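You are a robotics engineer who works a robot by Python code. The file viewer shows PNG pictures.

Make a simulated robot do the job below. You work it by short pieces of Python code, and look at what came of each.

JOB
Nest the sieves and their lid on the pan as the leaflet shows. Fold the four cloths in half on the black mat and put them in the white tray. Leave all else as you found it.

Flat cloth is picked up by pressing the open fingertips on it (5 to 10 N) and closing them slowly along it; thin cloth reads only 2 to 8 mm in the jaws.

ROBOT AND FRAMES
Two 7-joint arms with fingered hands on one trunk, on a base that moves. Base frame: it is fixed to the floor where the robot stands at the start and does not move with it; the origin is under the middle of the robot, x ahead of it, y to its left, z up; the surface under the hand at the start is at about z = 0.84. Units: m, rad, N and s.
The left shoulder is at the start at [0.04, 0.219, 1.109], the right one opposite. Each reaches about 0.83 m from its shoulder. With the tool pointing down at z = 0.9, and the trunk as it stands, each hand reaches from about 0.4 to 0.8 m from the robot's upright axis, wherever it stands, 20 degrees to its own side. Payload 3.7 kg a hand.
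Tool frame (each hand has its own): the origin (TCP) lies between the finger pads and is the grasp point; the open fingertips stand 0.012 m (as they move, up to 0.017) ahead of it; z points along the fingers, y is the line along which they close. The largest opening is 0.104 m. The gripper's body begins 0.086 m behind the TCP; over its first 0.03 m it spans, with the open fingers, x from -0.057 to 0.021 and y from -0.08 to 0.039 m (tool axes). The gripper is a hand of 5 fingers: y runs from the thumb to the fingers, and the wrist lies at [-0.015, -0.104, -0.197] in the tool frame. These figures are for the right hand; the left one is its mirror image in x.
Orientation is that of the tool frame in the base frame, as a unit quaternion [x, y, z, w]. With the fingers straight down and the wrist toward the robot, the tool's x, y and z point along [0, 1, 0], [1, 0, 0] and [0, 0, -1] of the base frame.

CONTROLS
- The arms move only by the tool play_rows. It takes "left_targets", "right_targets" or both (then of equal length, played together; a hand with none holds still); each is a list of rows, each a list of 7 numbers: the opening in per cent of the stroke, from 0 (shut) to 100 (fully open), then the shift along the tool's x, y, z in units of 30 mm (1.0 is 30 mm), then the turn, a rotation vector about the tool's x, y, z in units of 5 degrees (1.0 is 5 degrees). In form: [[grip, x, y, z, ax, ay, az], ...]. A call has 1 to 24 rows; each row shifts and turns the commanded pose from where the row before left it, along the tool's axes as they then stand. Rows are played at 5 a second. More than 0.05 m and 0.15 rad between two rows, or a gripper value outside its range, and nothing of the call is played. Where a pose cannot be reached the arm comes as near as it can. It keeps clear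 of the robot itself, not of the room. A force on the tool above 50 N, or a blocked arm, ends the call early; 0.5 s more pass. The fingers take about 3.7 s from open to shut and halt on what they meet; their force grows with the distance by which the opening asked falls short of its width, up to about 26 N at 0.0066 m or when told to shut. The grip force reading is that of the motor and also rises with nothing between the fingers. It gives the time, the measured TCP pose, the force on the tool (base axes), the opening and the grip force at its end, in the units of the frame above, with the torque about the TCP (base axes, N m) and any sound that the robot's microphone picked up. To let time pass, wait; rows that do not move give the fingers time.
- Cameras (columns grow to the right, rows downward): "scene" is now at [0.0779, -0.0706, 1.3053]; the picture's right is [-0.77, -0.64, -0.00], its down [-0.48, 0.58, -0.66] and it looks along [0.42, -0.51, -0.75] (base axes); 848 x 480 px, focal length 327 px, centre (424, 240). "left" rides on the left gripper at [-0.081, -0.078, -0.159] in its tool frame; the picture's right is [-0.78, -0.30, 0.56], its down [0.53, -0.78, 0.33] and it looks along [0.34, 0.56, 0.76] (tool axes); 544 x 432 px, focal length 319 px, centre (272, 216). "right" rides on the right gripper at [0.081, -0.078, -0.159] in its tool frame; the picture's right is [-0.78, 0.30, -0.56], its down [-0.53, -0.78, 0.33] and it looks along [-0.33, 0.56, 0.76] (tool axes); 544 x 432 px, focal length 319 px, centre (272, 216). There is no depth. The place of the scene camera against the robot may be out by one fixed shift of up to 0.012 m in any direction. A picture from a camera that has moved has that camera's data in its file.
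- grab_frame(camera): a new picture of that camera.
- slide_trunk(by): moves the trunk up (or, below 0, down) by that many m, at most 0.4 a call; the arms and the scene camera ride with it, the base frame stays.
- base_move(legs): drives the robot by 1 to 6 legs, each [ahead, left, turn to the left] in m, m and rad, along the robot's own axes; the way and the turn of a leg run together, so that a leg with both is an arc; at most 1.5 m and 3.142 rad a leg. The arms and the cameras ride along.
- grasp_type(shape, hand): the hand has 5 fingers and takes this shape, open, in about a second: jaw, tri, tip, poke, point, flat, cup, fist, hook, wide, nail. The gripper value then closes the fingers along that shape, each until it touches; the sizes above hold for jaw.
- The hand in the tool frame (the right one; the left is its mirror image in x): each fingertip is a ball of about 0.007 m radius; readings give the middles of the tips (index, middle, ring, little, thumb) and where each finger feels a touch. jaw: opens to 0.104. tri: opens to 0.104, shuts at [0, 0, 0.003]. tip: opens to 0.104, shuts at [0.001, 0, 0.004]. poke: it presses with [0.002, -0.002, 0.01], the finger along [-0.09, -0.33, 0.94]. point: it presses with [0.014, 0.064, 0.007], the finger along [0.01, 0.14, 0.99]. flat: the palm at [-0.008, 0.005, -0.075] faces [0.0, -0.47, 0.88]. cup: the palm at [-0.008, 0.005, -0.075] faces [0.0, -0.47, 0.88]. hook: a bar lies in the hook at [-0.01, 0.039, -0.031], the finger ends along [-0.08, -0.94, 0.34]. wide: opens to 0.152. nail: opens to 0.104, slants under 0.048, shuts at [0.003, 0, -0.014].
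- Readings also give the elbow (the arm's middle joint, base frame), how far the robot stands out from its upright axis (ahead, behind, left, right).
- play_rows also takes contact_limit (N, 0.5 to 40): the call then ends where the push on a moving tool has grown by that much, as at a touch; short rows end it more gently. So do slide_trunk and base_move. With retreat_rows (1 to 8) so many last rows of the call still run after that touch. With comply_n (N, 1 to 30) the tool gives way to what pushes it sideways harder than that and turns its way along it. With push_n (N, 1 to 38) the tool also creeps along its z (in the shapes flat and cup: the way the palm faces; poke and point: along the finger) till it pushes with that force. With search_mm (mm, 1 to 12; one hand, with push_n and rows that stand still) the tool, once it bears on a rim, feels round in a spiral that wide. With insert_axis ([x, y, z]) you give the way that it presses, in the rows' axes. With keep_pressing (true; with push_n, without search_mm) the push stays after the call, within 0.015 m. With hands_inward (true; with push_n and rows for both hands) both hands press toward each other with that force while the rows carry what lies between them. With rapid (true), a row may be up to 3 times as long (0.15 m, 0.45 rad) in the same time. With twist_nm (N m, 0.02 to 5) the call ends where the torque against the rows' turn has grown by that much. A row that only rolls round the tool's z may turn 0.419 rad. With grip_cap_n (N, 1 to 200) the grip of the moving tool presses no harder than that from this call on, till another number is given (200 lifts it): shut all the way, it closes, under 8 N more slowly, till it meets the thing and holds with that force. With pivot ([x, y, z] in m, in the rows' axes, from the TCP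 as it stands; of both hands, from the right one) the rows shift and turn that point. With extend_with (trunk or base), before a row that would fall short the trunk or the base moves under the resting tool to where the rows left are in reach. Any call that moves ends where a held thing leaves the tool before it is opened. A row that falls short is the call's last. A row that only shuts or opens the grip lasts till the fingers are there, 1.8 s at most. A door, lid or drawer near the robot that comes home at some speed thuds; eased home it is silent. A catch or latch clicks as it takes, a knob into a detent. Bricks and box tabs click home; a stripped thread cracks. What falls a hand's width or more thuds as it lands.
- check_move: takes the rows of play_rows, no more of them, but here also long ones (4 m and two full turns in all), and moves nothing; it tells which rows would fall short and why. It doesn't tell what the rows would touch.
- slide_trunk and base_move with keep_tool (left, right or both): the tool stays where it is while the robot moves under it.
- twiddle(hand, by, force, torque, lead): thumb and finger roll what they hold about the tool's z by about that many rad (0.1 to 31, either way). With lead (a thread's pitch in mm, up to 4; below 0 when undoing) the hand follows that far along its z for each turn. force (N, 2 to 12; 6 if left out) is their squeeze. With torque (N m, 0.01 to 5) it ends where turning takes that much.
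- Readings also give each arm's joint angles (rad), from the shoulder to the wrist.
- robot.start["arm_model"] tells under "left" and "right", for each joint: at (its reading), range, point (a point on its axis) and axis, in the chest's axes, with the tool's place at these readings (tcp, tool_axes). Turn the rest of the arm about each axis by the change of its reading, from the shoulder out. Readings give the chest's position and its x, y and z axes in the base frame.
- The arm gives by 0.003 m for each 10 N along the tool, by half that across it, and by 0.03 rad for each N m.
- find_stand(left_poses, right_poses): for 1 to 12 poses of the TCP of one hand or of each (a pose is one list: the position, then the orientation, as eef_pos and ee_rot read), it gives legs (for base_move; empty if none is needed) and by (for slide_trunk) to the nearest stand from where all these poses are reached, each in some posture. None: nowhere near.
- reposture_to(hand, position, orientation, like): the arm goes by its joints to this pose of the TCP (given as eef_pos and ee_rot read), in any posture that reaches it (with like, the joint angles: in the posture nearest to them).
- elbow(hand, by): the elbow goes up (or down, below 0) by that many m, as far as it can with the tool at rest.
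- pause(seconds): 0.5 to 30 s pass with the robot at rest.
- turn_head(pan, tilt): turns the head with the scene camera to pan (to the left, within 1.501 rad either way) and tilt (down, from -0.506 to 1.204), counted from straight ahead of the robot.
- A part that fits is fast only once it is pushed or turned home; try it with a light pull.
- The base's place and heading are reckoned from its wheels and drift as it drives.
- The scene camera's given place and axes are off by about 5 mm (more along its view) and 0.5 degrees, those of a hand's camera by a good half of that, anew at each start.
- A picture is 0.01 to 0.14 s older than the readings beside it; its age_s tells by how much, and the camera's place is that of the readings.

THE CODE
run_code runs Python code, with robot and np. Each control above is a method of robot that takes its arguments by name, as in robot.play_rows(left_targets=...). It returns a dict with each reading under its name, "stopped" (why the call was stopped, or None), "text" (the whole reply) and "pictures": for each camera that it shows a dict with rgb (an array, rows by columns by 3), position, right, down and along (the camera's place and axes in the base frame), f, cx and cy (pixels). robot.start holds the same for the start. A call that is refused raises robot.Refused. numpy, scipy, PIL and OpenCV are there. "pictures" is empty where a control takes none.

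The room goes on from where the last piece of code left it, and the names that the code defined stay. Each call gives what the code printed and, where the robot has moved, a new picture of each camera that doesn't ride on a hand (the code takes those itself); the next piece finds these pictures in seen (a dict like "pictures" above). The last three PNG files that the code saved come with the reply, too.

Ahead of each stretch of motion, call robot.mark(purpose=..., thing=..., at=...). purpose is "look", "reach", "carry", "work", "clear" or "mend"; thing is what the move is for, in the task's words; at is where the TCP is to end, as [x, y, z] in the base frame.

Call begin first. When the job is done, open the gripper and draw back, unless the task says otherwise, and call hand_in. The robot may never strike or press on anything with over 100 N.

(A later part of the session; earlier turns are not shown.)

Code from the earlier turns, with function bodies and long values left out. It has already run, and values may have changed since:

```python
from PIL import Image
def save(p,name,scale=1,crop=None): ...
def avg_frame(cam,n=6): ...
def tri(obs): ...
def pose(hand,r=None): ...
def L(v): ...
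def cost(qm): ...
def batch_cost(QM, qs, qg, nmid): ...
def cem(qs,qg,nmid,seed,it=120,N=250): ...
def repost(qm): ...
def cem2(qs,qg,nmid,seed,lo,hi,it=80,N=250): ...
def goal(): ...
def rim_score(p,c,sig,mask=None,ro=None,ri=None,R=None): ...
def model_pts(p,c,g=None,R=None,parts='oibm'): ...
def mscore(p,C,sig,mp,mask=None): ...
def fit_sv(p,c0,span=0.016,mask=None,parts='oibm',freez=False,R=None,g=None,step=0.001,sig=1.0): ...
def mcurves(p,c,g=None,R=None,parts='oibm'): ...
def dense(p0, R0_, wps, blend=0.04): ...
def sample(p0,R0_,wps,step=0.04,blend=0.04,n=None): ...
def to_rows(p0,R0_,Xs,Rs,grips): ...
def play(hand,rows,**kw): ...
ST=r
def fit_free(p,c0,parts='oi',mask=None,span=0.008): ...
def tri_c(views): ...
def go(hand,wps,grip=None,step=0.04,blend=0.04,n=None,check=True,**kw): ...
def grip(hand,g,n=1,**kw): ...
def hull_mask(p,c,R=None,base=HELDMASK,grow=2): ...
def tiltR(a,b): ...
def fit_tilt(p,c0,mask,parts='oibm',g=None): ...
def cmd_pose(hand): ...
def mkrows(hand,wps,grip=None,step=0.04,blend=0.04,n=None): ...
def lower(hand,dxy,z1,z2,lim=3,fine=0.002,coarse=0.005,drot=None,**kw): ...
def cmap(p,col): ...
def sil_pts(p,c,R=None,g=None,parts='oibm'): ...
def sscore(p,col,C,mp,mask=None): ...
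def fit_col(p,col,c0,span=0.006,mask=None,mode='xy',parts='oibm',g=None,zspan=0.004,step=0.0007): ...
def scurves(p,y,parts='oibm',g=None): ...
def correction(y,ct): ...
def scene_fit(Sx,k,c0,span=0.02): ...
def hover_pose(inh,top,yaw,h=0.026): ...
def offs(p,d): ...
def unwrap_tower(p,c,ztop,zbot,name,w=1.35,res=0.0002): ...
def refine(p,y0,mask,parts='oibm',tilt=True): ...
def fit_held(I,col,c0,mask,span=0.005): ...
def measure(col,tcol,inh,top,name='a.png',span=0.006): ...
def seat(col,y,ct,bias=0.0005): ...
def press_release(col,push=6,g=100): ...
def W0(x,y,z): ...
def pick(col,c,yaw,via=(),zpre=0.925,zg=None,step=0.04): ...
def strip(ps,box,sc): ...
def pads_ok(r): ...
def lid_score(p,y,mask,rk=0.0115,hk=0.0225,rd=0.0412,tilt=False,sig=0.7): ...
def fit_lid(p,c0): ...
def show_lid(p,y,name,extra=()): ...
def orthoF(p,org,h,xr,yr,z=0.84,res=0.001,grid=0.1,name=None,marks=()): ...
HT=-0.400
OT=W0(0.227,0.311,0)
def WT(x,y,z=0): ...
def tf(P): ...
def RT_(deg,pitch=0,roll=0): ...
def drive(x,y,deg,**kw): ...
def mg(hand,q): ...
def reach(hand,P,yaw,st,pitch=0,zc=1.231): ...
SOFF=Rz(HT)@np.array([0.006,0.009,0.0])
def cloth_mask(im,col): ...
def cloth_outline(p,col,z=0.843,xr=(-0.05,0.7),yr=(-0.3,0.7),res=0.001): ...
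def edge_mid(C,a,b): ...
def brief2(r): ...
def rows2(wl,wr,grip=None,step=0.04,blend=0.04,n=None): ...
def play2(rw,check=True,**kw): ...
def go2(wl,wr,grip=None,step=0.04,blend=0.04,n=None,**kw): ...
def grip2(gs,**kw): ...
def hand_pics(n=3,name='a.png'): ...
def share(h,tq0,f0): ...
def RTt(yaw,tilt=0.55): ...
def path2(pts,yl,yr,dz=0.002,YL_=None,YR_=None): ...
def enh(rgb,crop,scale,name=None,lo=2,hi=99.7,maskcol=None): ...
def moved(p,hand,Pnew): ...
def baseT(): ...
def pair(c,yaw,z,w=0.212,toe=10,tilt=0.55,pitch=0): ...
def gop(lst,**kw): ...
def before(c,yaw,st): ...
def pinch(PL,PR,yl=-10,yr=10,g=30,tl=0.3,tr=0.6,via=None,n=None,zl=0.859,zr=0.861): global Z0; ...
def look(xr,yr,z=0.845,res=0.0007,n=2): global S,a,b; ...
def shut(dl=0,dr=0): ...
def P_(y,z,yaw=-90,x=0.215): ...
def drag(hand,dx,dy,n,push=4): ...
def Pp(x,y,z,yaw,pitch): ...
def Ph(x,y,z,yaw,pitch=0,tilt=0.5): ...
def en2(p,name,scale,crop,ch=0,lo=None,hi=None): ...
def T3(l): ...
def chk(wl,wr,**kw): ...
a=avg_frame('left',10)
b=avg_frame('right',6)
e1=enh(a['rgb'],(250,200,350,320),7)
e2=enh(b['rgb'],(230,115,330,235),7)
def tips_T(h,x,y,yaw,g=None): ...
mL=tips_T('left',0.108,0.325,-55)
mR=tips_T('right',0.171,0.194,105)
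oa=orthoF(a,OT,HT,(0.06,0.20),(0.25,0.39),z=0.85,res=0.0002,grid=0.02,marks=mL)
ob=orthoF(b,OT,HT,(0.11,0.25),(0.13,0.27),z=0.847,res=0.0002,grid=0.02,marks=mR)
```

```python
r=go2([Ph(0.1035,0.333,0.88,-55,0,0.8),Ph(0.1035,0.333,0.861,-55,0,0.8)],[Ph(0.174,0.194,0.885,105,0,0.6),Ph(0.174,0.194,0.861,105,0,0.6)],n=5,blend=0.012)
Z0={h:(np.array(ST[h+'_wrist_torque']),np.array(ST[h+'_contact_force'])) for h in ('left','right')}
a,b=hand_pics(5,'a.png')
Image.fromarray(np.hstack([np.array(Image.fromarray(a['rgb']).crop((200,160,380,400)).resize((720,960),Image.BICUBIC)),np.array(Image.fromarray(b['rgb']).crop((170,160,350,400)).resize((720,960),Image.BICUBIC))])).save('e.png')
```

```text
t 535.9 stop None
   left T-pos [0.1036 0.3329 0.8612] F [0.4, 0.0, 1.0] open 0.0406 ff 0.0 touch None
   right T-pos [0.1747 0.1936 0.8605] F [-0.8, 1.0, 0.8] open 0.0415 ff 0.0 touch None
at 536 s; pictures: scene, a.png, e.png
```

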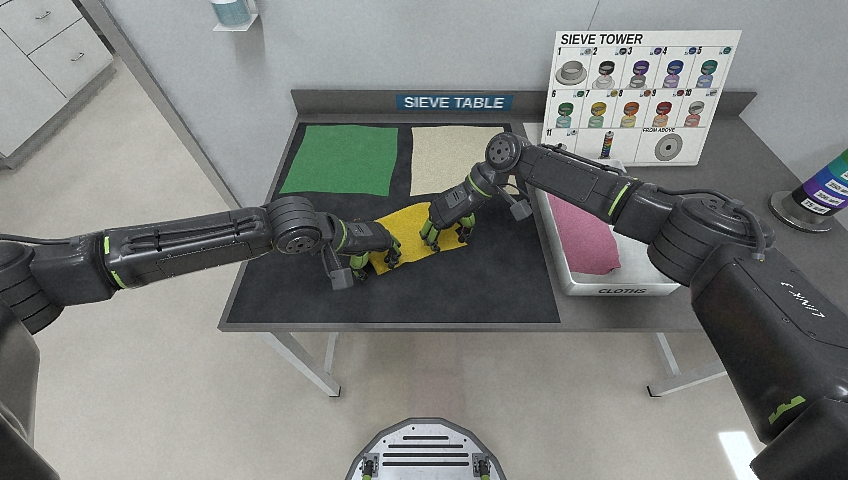

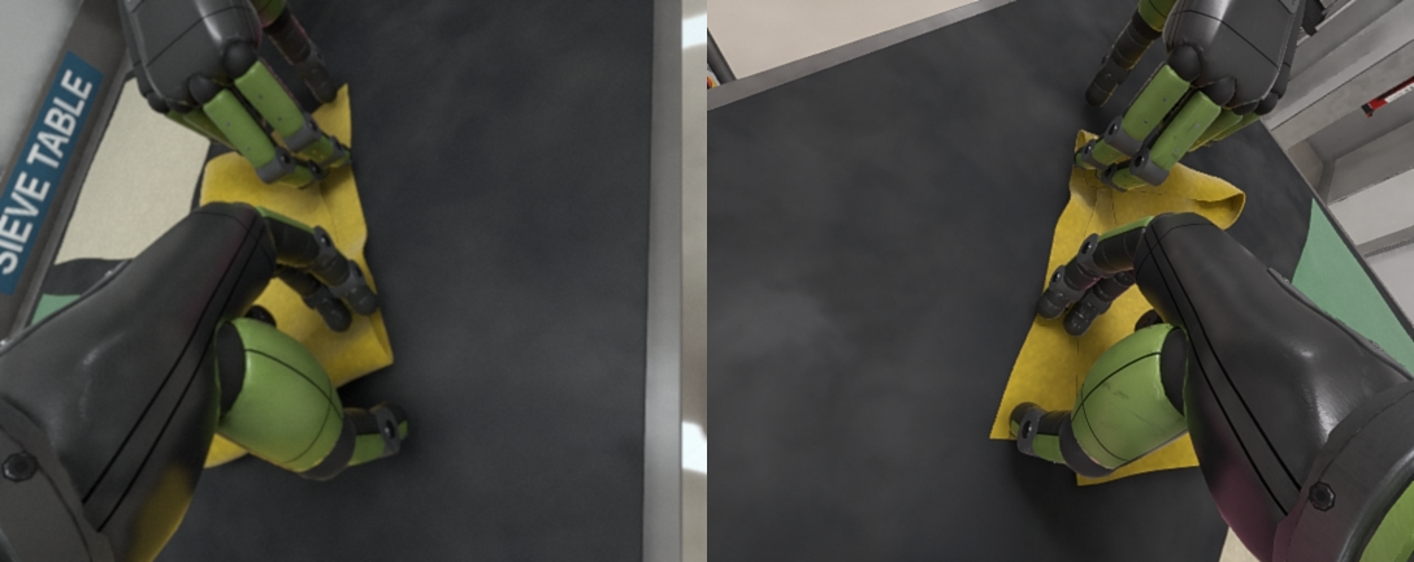

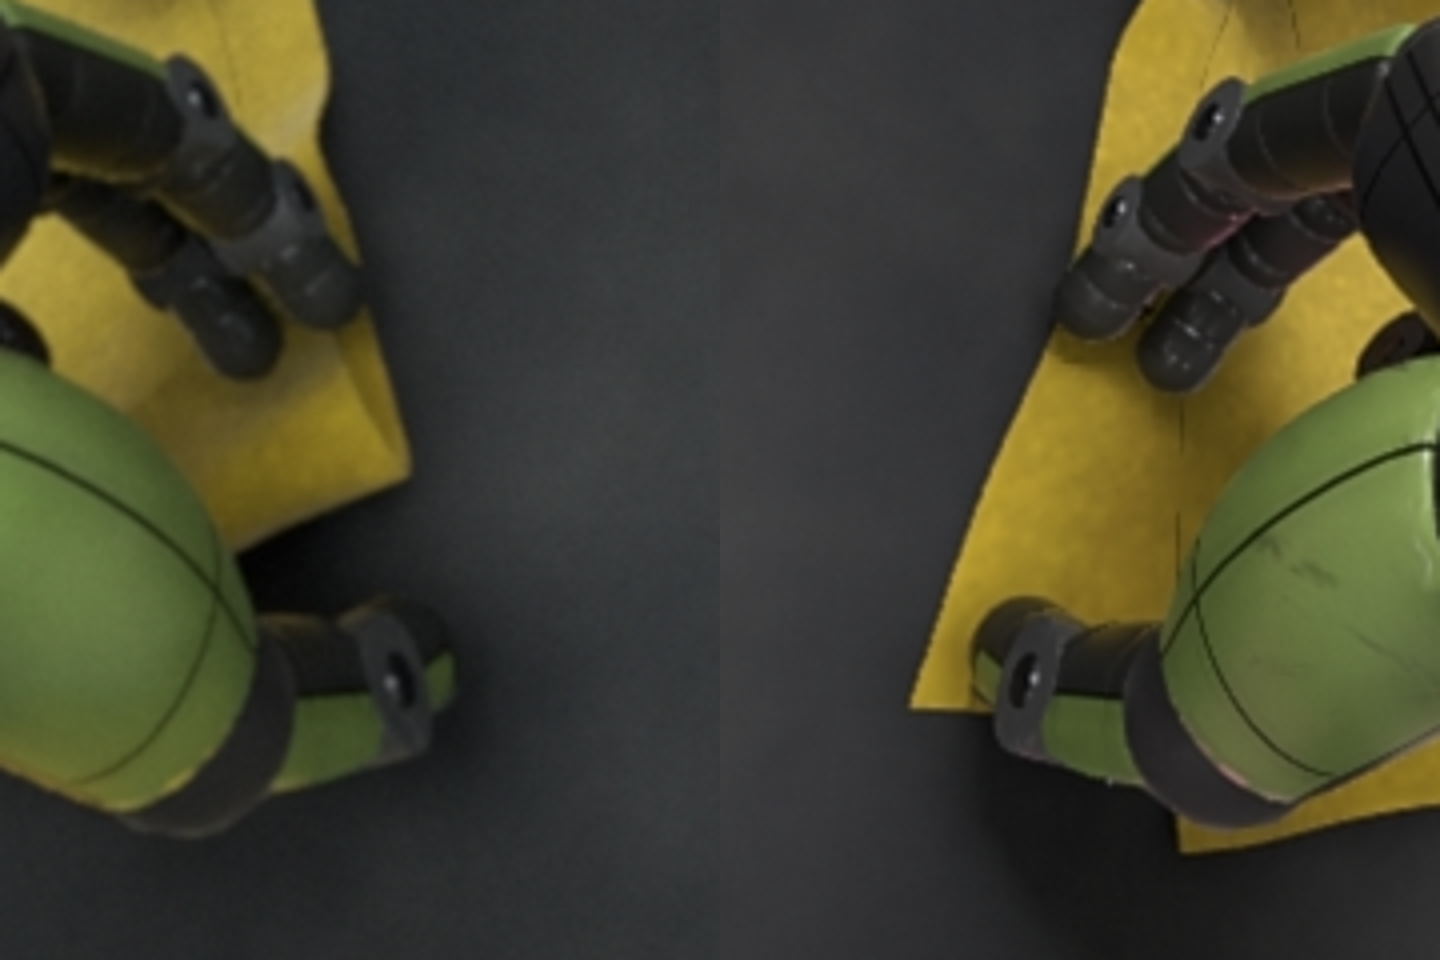

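```python
r=grip2([40]*4,push_n=8); print([share(h,*Z0[h]) for h in Z0])
```

```text
t 537.2 stop None
   left T-pos [0.1037 0.3317 0.8556] F [1.0, 0.0, 6.0] open 0.0409 ff 0.0 touch None
   right T-pos [0.1741 0.1943 0.859 ] F [-2.0, 0.5, 9.2] open 0.0415 ff 0.0 touch None
[(np.float64(5.0), array([-0.0086,  0.0248])), (np.float64(8.4), array([0.0058, 0.0264]))]
at 537 s; pictures: scene
```

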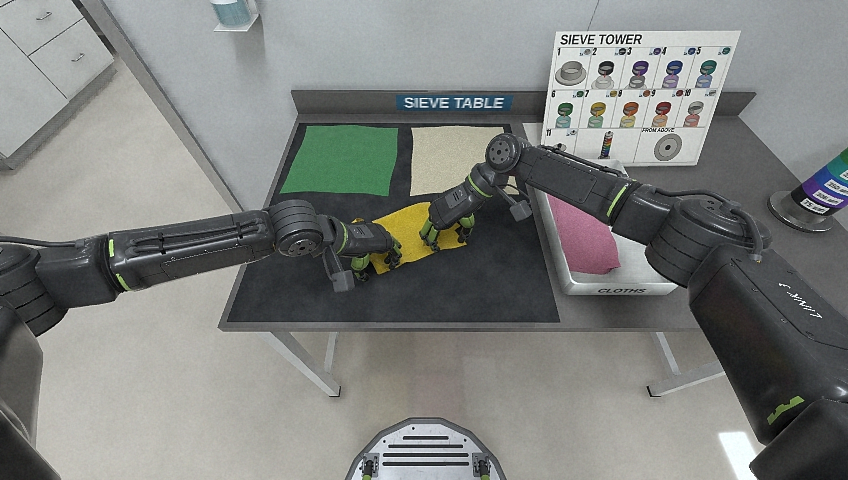

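```python
r=play2(dict(left=[[40,0,0,0,-0.7/5,0,0]]+[[40,0,0,0,0,0,0]]*2,right=[[40,0,0,0,-0.9/5,0,0]]+[[40,0,0,0,0,0,0]]*2),check=False,push_n=8); print([share(h,*Z0[h]) for h in Z0])
```

```text
t 538.5 stop None
   left T-pos [0.1039 0.3319 0.8559] F [-0.6, -0.4, 7.9] open 0.0409 ff 0.0 touch None
   right T-pos [0.1744 0.1939 0.8591] F [-1.2, 0.3, 8.1] open 0.0415 ff 0.1 touch None
[(np.float64(6.9), array([0.0006, 0.026 ])), (np.float64(7.3), array([0.0016, 0.0366]))]
at 539 s; pictures: scene
```

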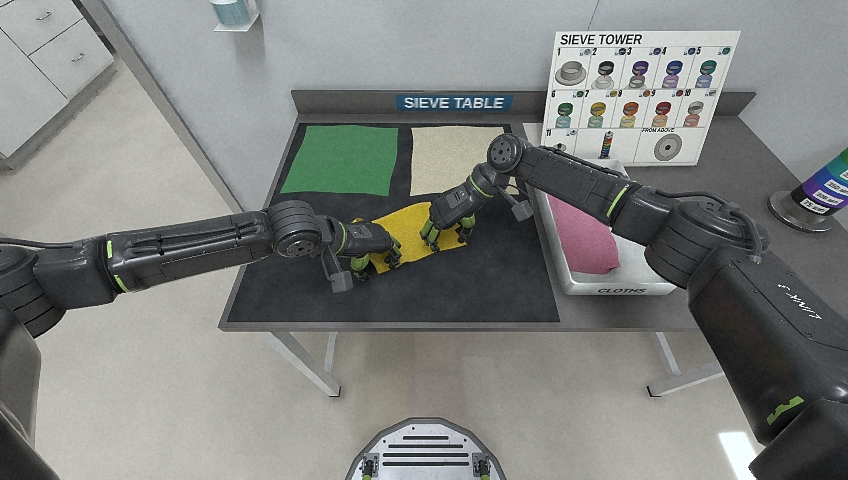

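```python
for h in ('left','right'):
    p,R=pose(h); ft=np.array(ST[h+'_fingertips'])[[0,1,4]]
    print(h,'y-axis z',np.degrees(np.arcsin(-R[2,1])).round(2),'x-axis z',np.degrees(np.arcsin(-R[2,0])).round(2),[(p+R@f)[2].round(4) for f in ft], ST[h+'_wrist_torque'],Z0[h])
    pc,Rc=cmd_pose(h); print('  cmd',np.degrees(np.arcsin(-Rc[2,1])).round(2),pc.round(4),p)
print(r['text'])
```

```text
left y-axis z -0.46 x-axis z 0.05 [np.float64(0.8521), np.float64(0.8519), np.float64(0.852)] [-0.09, 0.01, -0.08] (array([ 0.09,  0.04, -0.03]), array([0.4, 0. , 1. ]))
  cmd 0.1 [0.3422 0.2033 0.8522] [0.3423 0.2023 0.8559]
right y-axis z -0.82 x-axis z 0.17 [np.float64(0.8556), np.float64(0.8555), np.float64(0.8557)] [0.06, -0.11, -0.04] (array([-0.2 , -0.09, -0.05]), array([-0.8,  1. ,  0.8]))
  cmd -0.32 [0.3536 0.0485 0.854 ] [0.3535 0.0478 0.8591]
clock: 538.5
left_eef_pos: [0.3423, 0.2023, 0.8559]
left_ee_rot: [0.995, 0.103, 0.0, 0.004]
left_contact_force: [-0.6, -0.4, 7.9]
left_mean force: [-0.19, 0.49, 8.09]
left_wrist_torque: [-0.09, 0.01, -0.08]
left_opening: 0.0409
left_finger_force: 0.0
left_shape: tri
left_fingertips: [[-0.009, 0.0279, 0.004], [0.0092, 0.0269, 0.0042], [0.0253, -0.0075, -0.0549], [0.0358, -0.0074, -0.062], [-0.0003, -0.0294, 0.0037]]
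left_joint angles: [1.096, 0.815, -1.573, 1.868, 1.016, -0.695, 0.213]
left_elbow: [0.296, 0.591, 1.1279]
right_eef_pos: [0.3535, 0.0478, 0.8591]
right_ee_rot: [0.067, 0.998, 0.007, 0.002]
right_contact_force: [-1.2, 0.3, 8.1]
right_mean force: [-0.91, 0.58, 7.3]
right_wrist_torque: [0.06, -0.11, -0.04]
right_opening: 0.0415
right_finger_force: 0.1
right_shape: tri
right_fingertips: [[0.0092, 0.0277, 0.0039], [-0.0079, 0.0276, 0.004], [-0.0245, -0.0071, -0.0548], [-0.0374, -0.0088, -0.062], [0.0004, -0.0287, 0.003]]
right_joint angles: [1.161, 0.356, -1.414, 1.052, 1.881, -1.162, -1.337]
right_elbow: [0.072, -0.1263, 1.1159]
left joints allow a turn about the tool's z of: [3.142, -2.618]
right joints allow a turn about the tool's z of: [4.014, -0.698]
trunk travel left (down, up): [-0.472, 0.0]
robot x, y, heading: [-0.1022, 0.2873, -0.403]
stands out: [0.61, 0.29, 0.5, 0.38]
chest position: [-0.099, 0.2853, 1.2335]
chest axes: [[0.9207, -0.3903, -0.0013], [0.3903, 0.9207, -0.0003], [0.0013, -0.0002, 1.0]]
head pan, tilt: [0.0, 0.948]
at 539 s; pictures: scene
```

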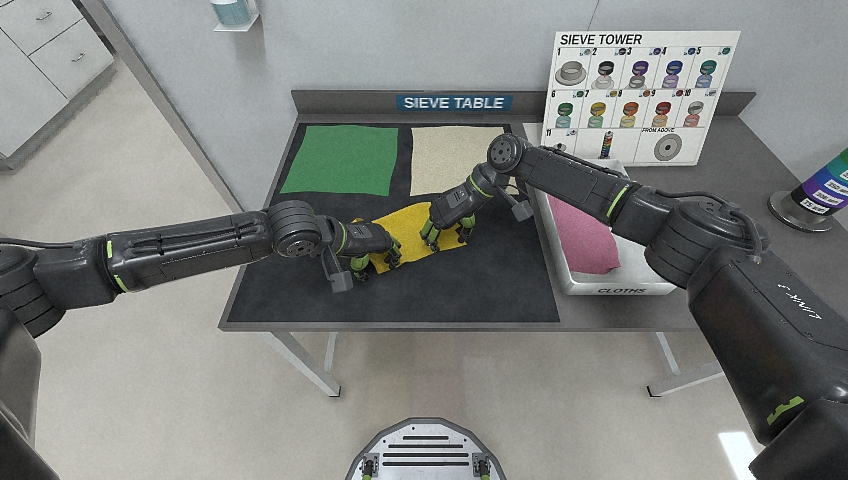

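```python
r=play2(dict(left=[[40,0,0,0,-0.8/5,0,0]]+[[40,0,0,0,0,0,0]]*1,right=[[40,0,0,0,-0.9/5,0,0]]+[[40,0,0,0,0,0,0]]*1),check=False,push_n=8); print([share(h,*Z0[h]) for h in Z0])
```

```text
t 539.4 stop None
   left T-pos [0.1034 0.3321 0.8558] F [0.1, 0.2, 8.4] open 0.0409 ff 0.1 touch [None, None, None, None, [-0.0038, -0.0321, 0.0121]]
   right T-pos [0.175  0.1937 0.8587] F [-1.0, 0.6, 7.2] open 0.0435 ff 0.1 touch None
[(np.float64(7.4), array([0.0039, 0.0093])), (np.float64(6.4), array([ 0.0007, -0.0154]))]
at 539 s; pictures: scene
```

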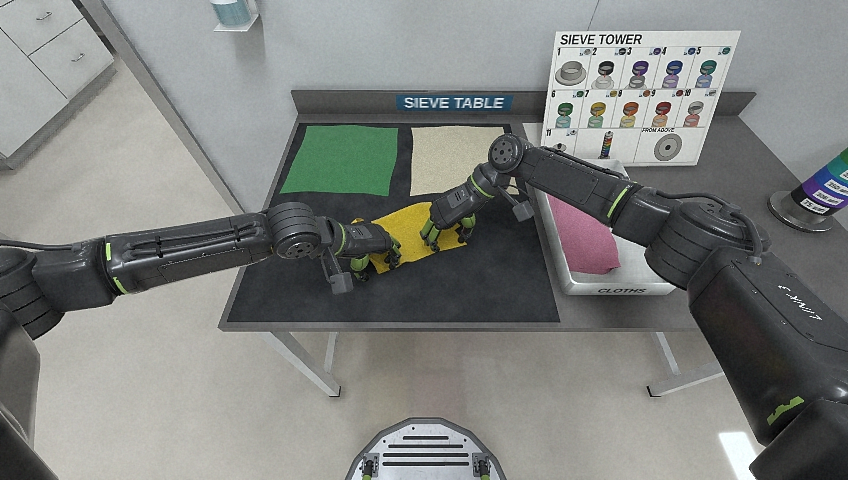

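```python
r=shut(0,0.25)
a,b=hand_pics(4,'a.png')
def zoom2(name='e.png',ca=(170,130,380,400),cb=(165,130,375,400),k=3.5):
    f=lambda p,c: np.array(Image.fromarray(p['rgb']).crop(c).resize((int((c[2]-c[0])*k),int((c[3]-c[1])*k)),Image.BICUBIC))
    Image.fromarray(np.hstack([f(a,ca),f(b,cb)])).save(name)
zoom2()
```

```text
t 542.5 stop None
   left T-pos [0.1034 0.3316 0.8556] F [1.0, -2.6, 6.9] open 0.0 ff 25.6 touch None
   right T-pos [0.1737 0.1969 0.8582] F [-0.4, 4.6, 8.6] open 0.0041 ff 26.2 touch None
[array([ 0.0052,  0.0024, -0.0005]), array([ 0.0004,  0.0055, -0.0108])]
at 543 s; pictures: scene, a.png, e.png
```

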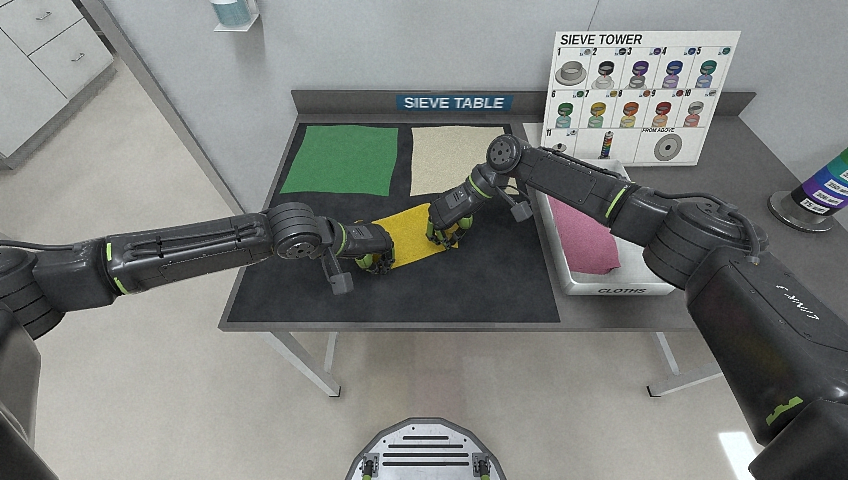

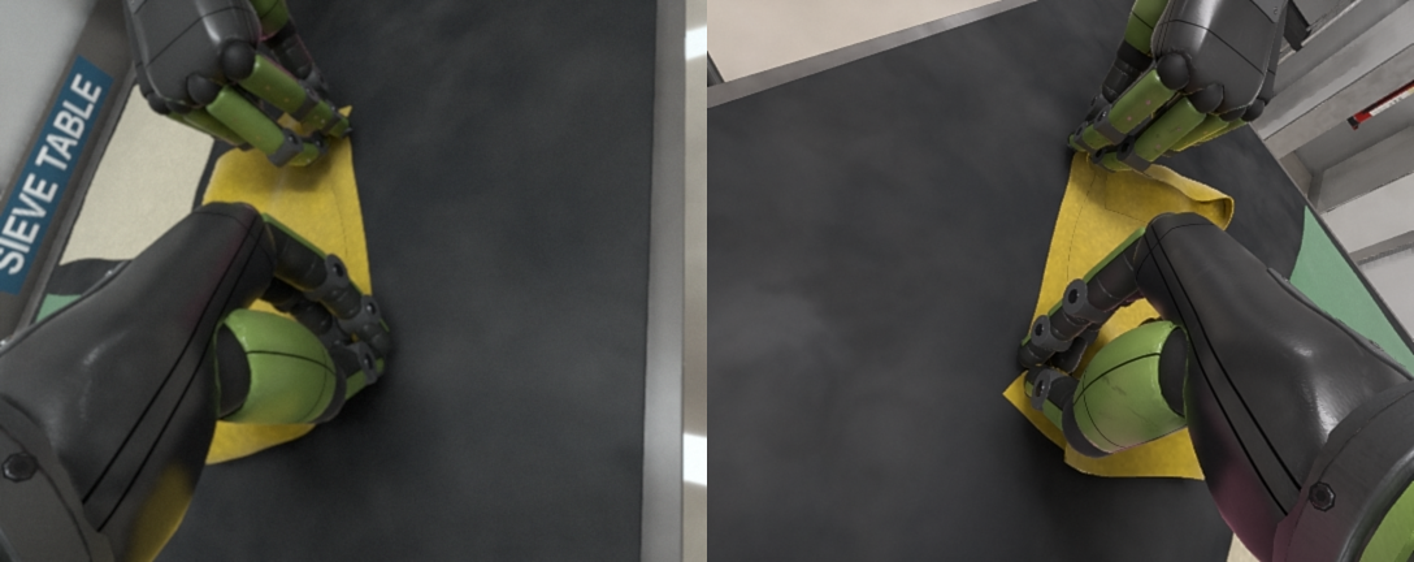

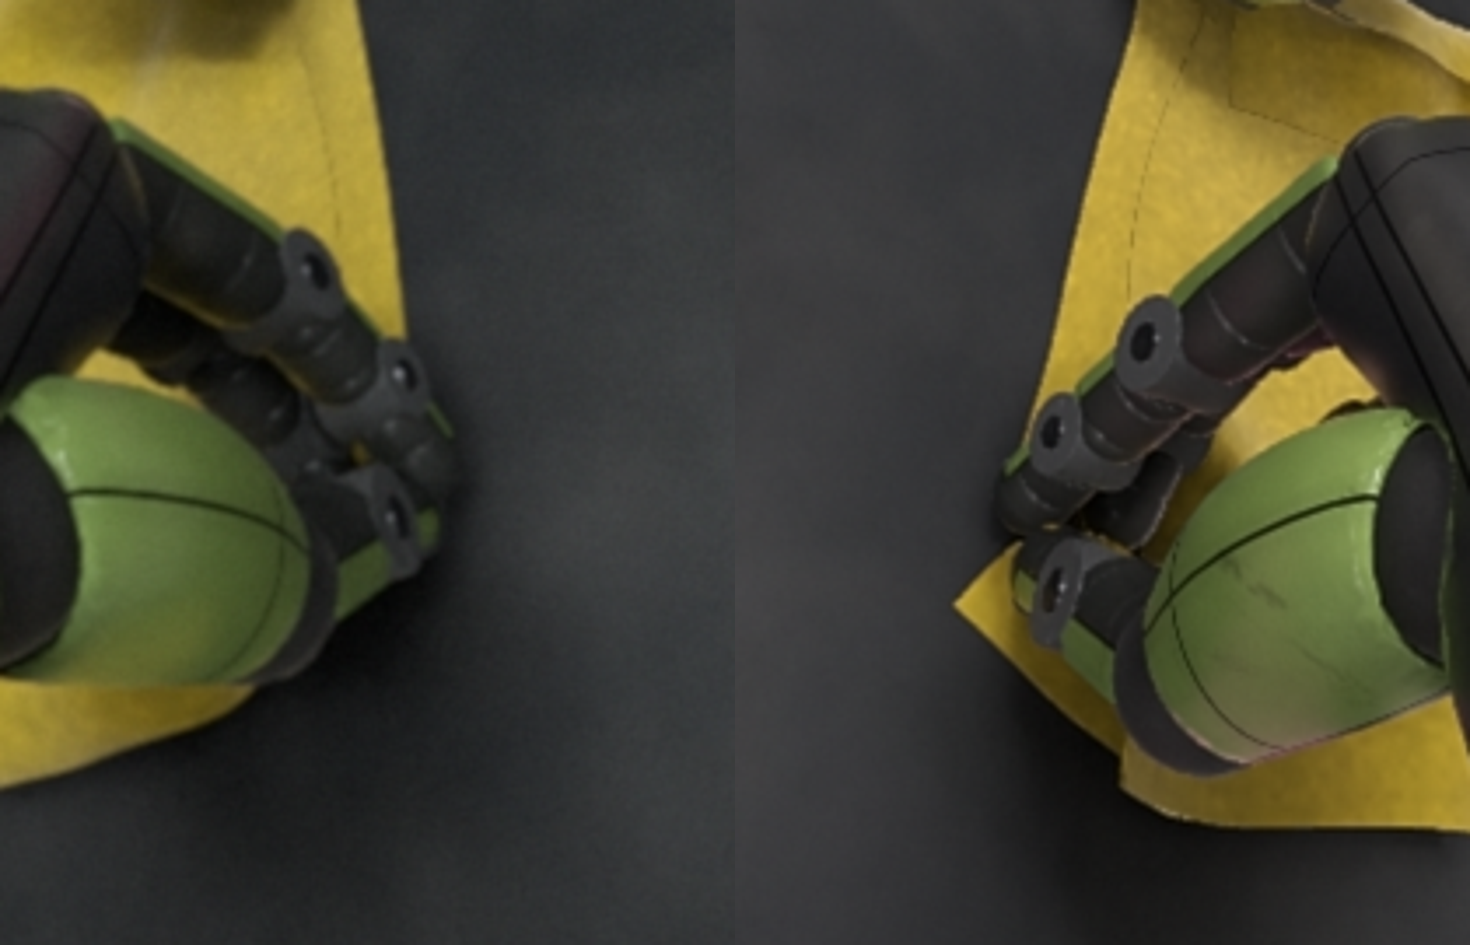

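```python
r=go2([Ph(0.107,0.328,0.895,-55)],[Ph(0.172,0.197,0.897,105)],n=4)
a,b=hand_pics(4,'a.png'); zoom2(); S=avg_frame('scene',4); save(S,'s.png',6,(320,170,510,300))
print([np.round(np.array(r[h+'_fingertips'])[[0,1,4],1],4) for h in ('left','right')])
```

```text
t 544.0 stop None
   left T-pos [0.1072 0.329  0.8948] F [0.4, -0.1, 0.5] open 0.0 ff 25.5 touch None
   right T-pos [0.1718 0.1962 0.8965] F [-0.8, 1.4, 0.9] open 0.0 ff 26.3 touch None
[array([0.0054, 0.0024, 0.0009]), array([-0.0054,  0.0055, -0.0031])]
at 544 s; pictures: scene, a.png, e.png, s.png
```

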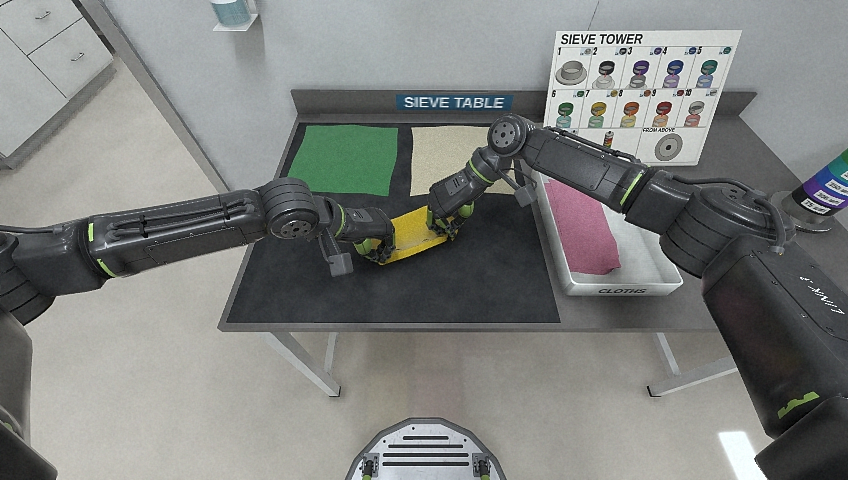

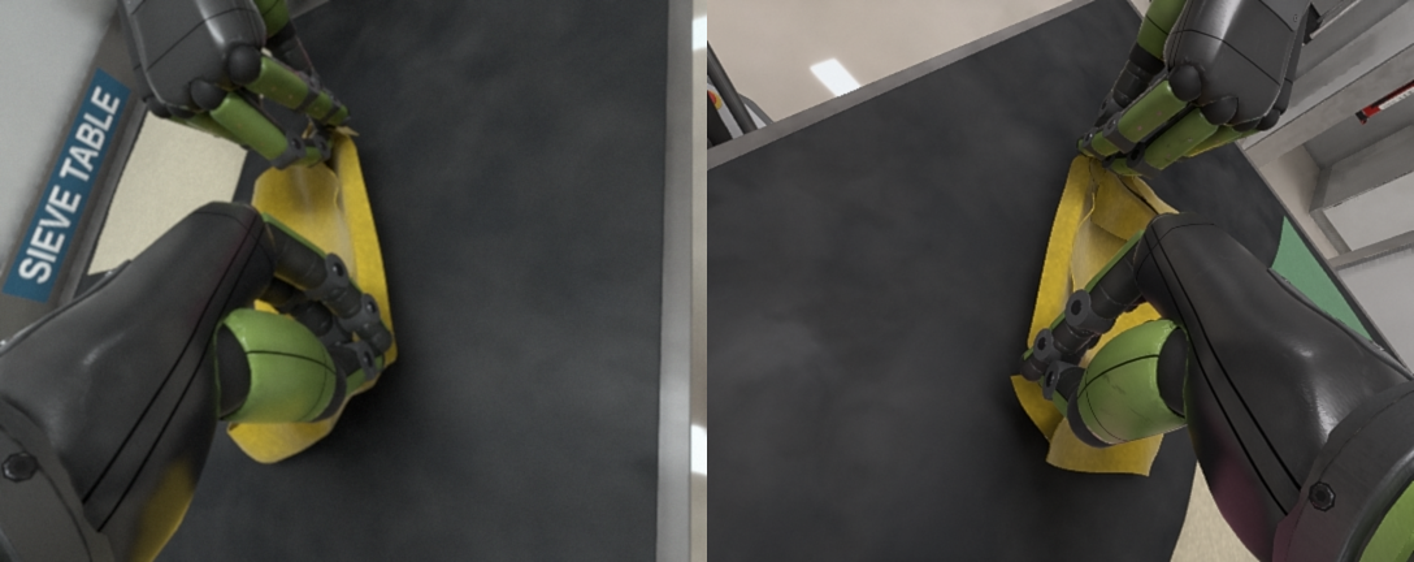

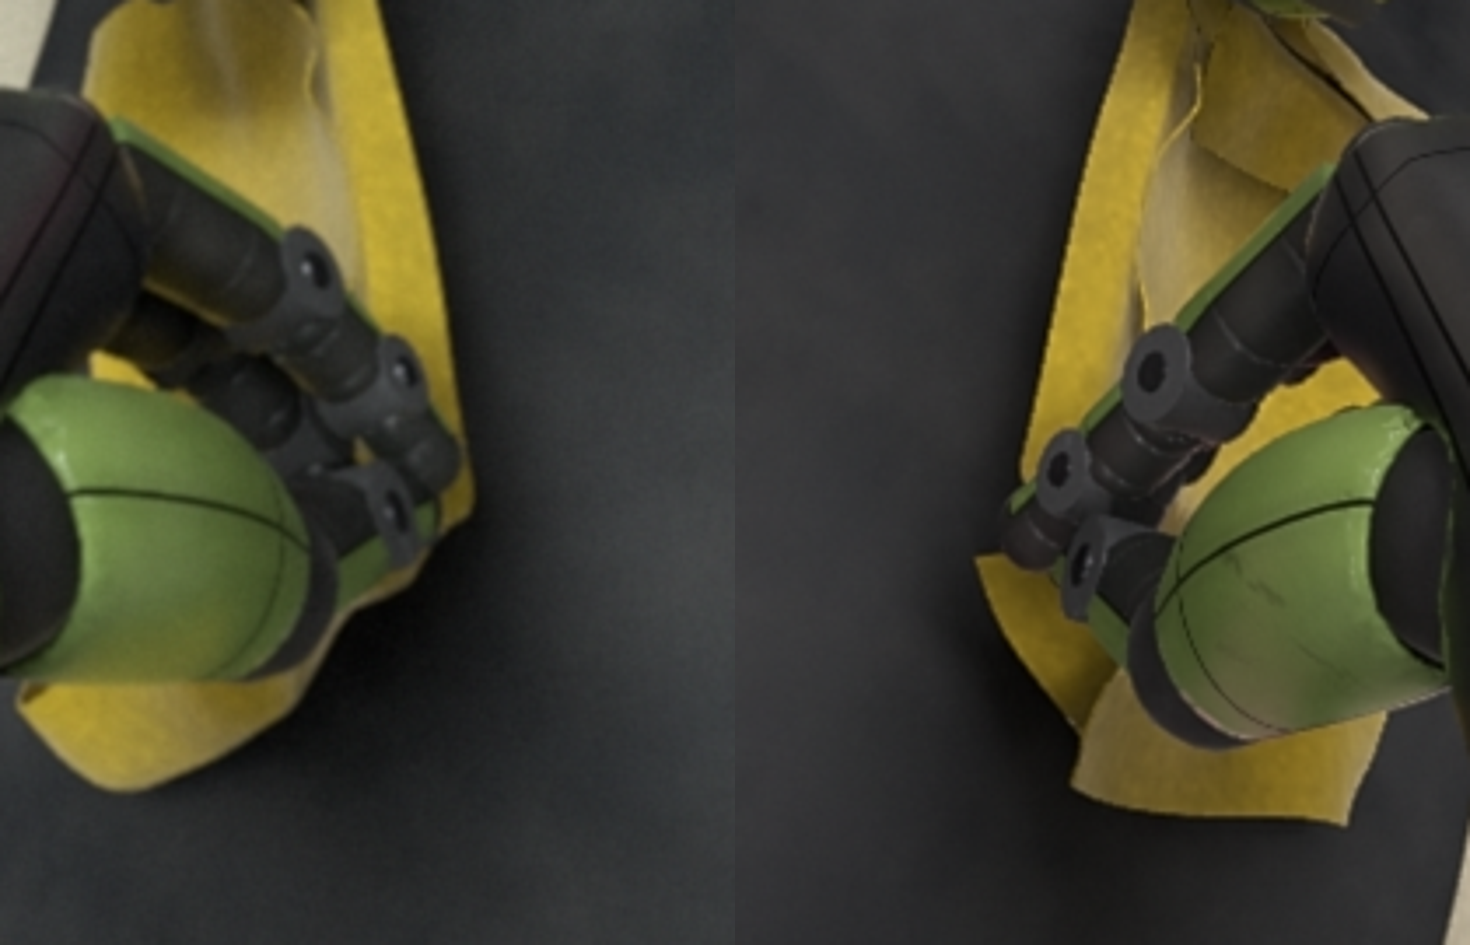

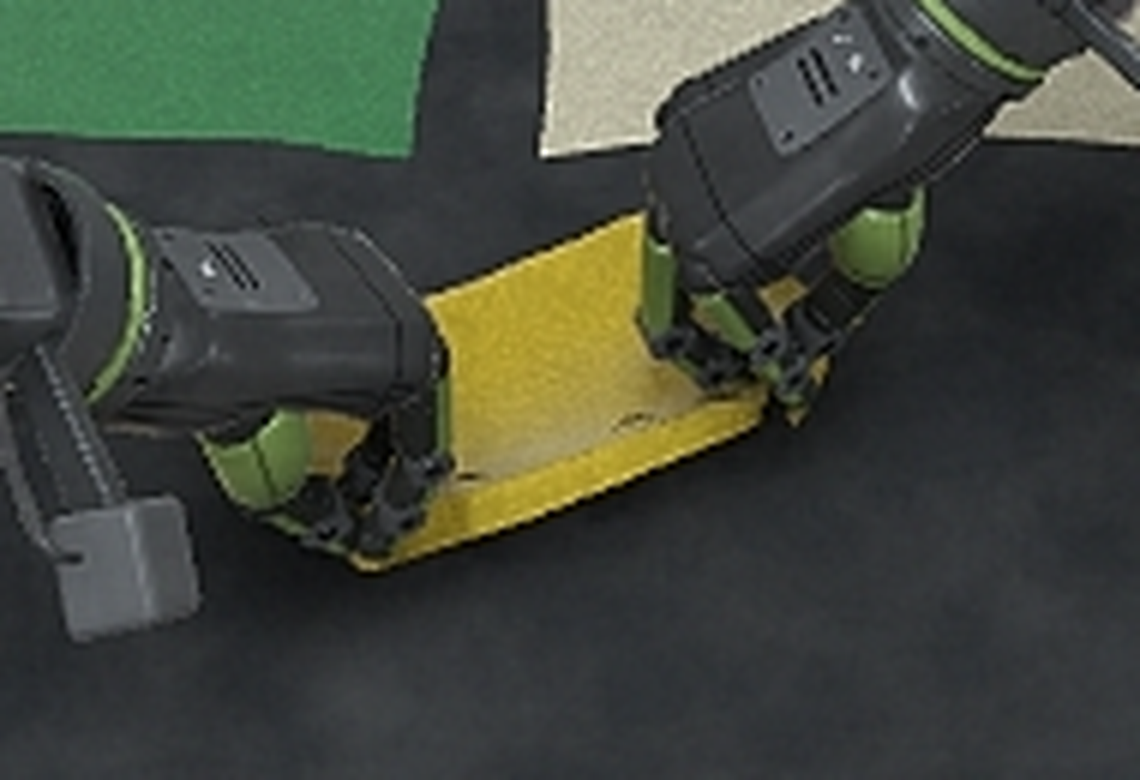

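```python
r=go2([Ph(0.15,0.33,1.0,-65),Ph(0.22,0.335,1.13,-80)],[Ph(0.19,0.185,1.0,97),Ph(0.22,0.17,1.132,85)],n=14)
a,b=hand_pics(4,'a.png'); S=avg_frame('scene',4); save(S,'s.png',4,(290,60,560,300))
print([np.round(np.array(r[h+'_fingertips'])[[0,1,4],1],4) for h in ('left','right')])
```

```text
t 547.3 stop None
   left T-pos [0.2194 0.3332 1.1322] F [-1.0, -3.5, 0.6] open 0.0 ff 25.8 touch None
   right T-pos [0.2203 0.171  1.1336] F [0.7, 4.7, 0.4] open 0.0 ff 26.0 touch None
[array([0.0069, 0.0024, 0.0009]), array([-0.0054,  0.0055, -0.0031])]
at 550 s; pictures: scene, a.png, s.png
```

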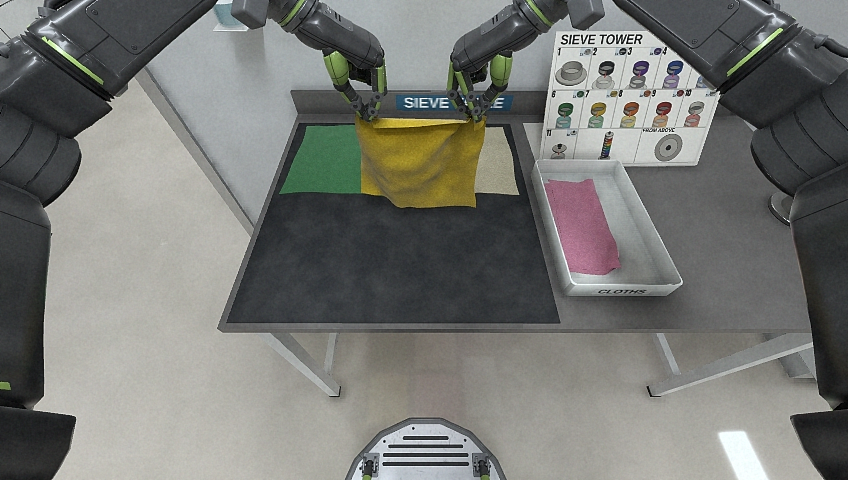

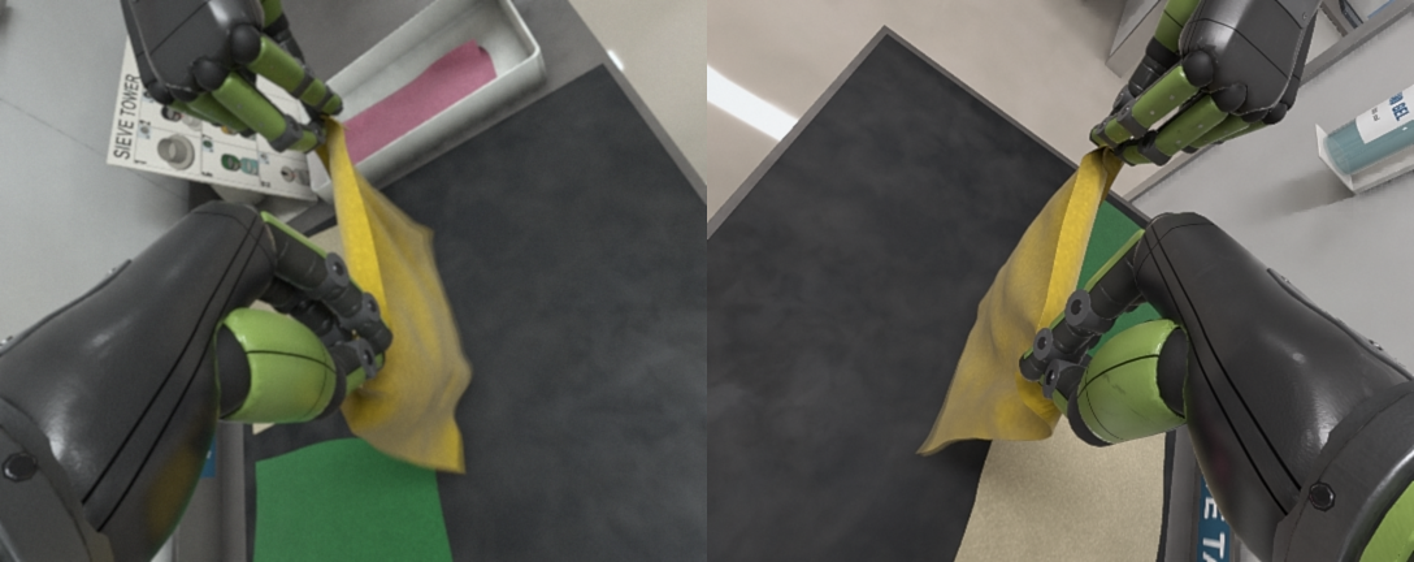

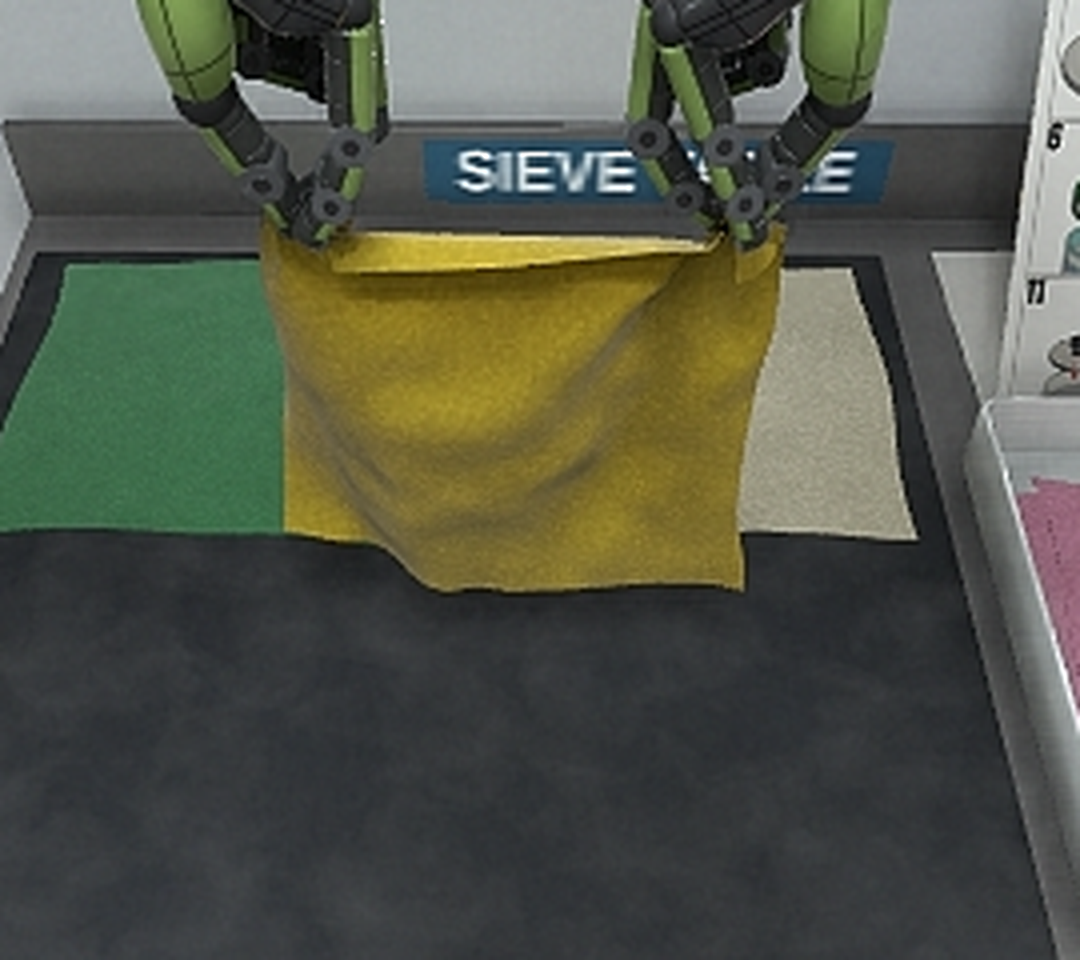

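```python
So=offs(S,SOFF)
print('BL',tf(tri([(a,465/1.3,472/1.3),(So,285/4+290,530/4+60)])).round(3))
print('BR',tf(tri([(b,(918-707)/1.3,455/1.3),(So,743/4+290,590/4+60),(a,433/1.3,231/1.3)])).round(3))
print('bulge',tf(tri([(a,472/1.3,378/1.3),(So,435/4+290,590/4+60)])).round(3))
print(robot.pause(seconds=0.5)['text'][:0]) if False else None
```

```text
BL [0.263 0.378 0.914]
BR [0.233 0.135 0.904]
bulge [0.239 0.299 0.892]
at 550 s; pictures: none, as the robot has not moved
```

```python
robot.mark(purpose='mend',thing='yellow cloth',at=list(map(float,WT(0.035,0.17,0.863))))
pts=[(0.275,1.105),(0.25,1.07),(0.17,1.015),(0.10,0.945),(0.055,0.885),(0.032,0.863)]
r=go2([Ph(x,0.332,z-0.001,-82) for x,z in pts],[Ph(x,0.171,z+0.002,85) for x,z in pts],n=20,blend=0.025)
look((-0.03,0.34),(0.08,0.44),z=0.847,res=0.0007,n=4); save(S,'s.png',5,(320,180,520,340))
```

```text
t 554.1 stop None
   left T-pos [0.0317 0.3315 0.8628] F [0.0, -1.7, 0.9] open 0.0 ff 26.1 touch None
   right T-pos [0.0326 0.1708 0.865 ] F [0.2, 2.5, 0.4] open 0.0 ff 25.8 touch None
at 554 s; pictures: scene, a.png, o.png, s.png
```

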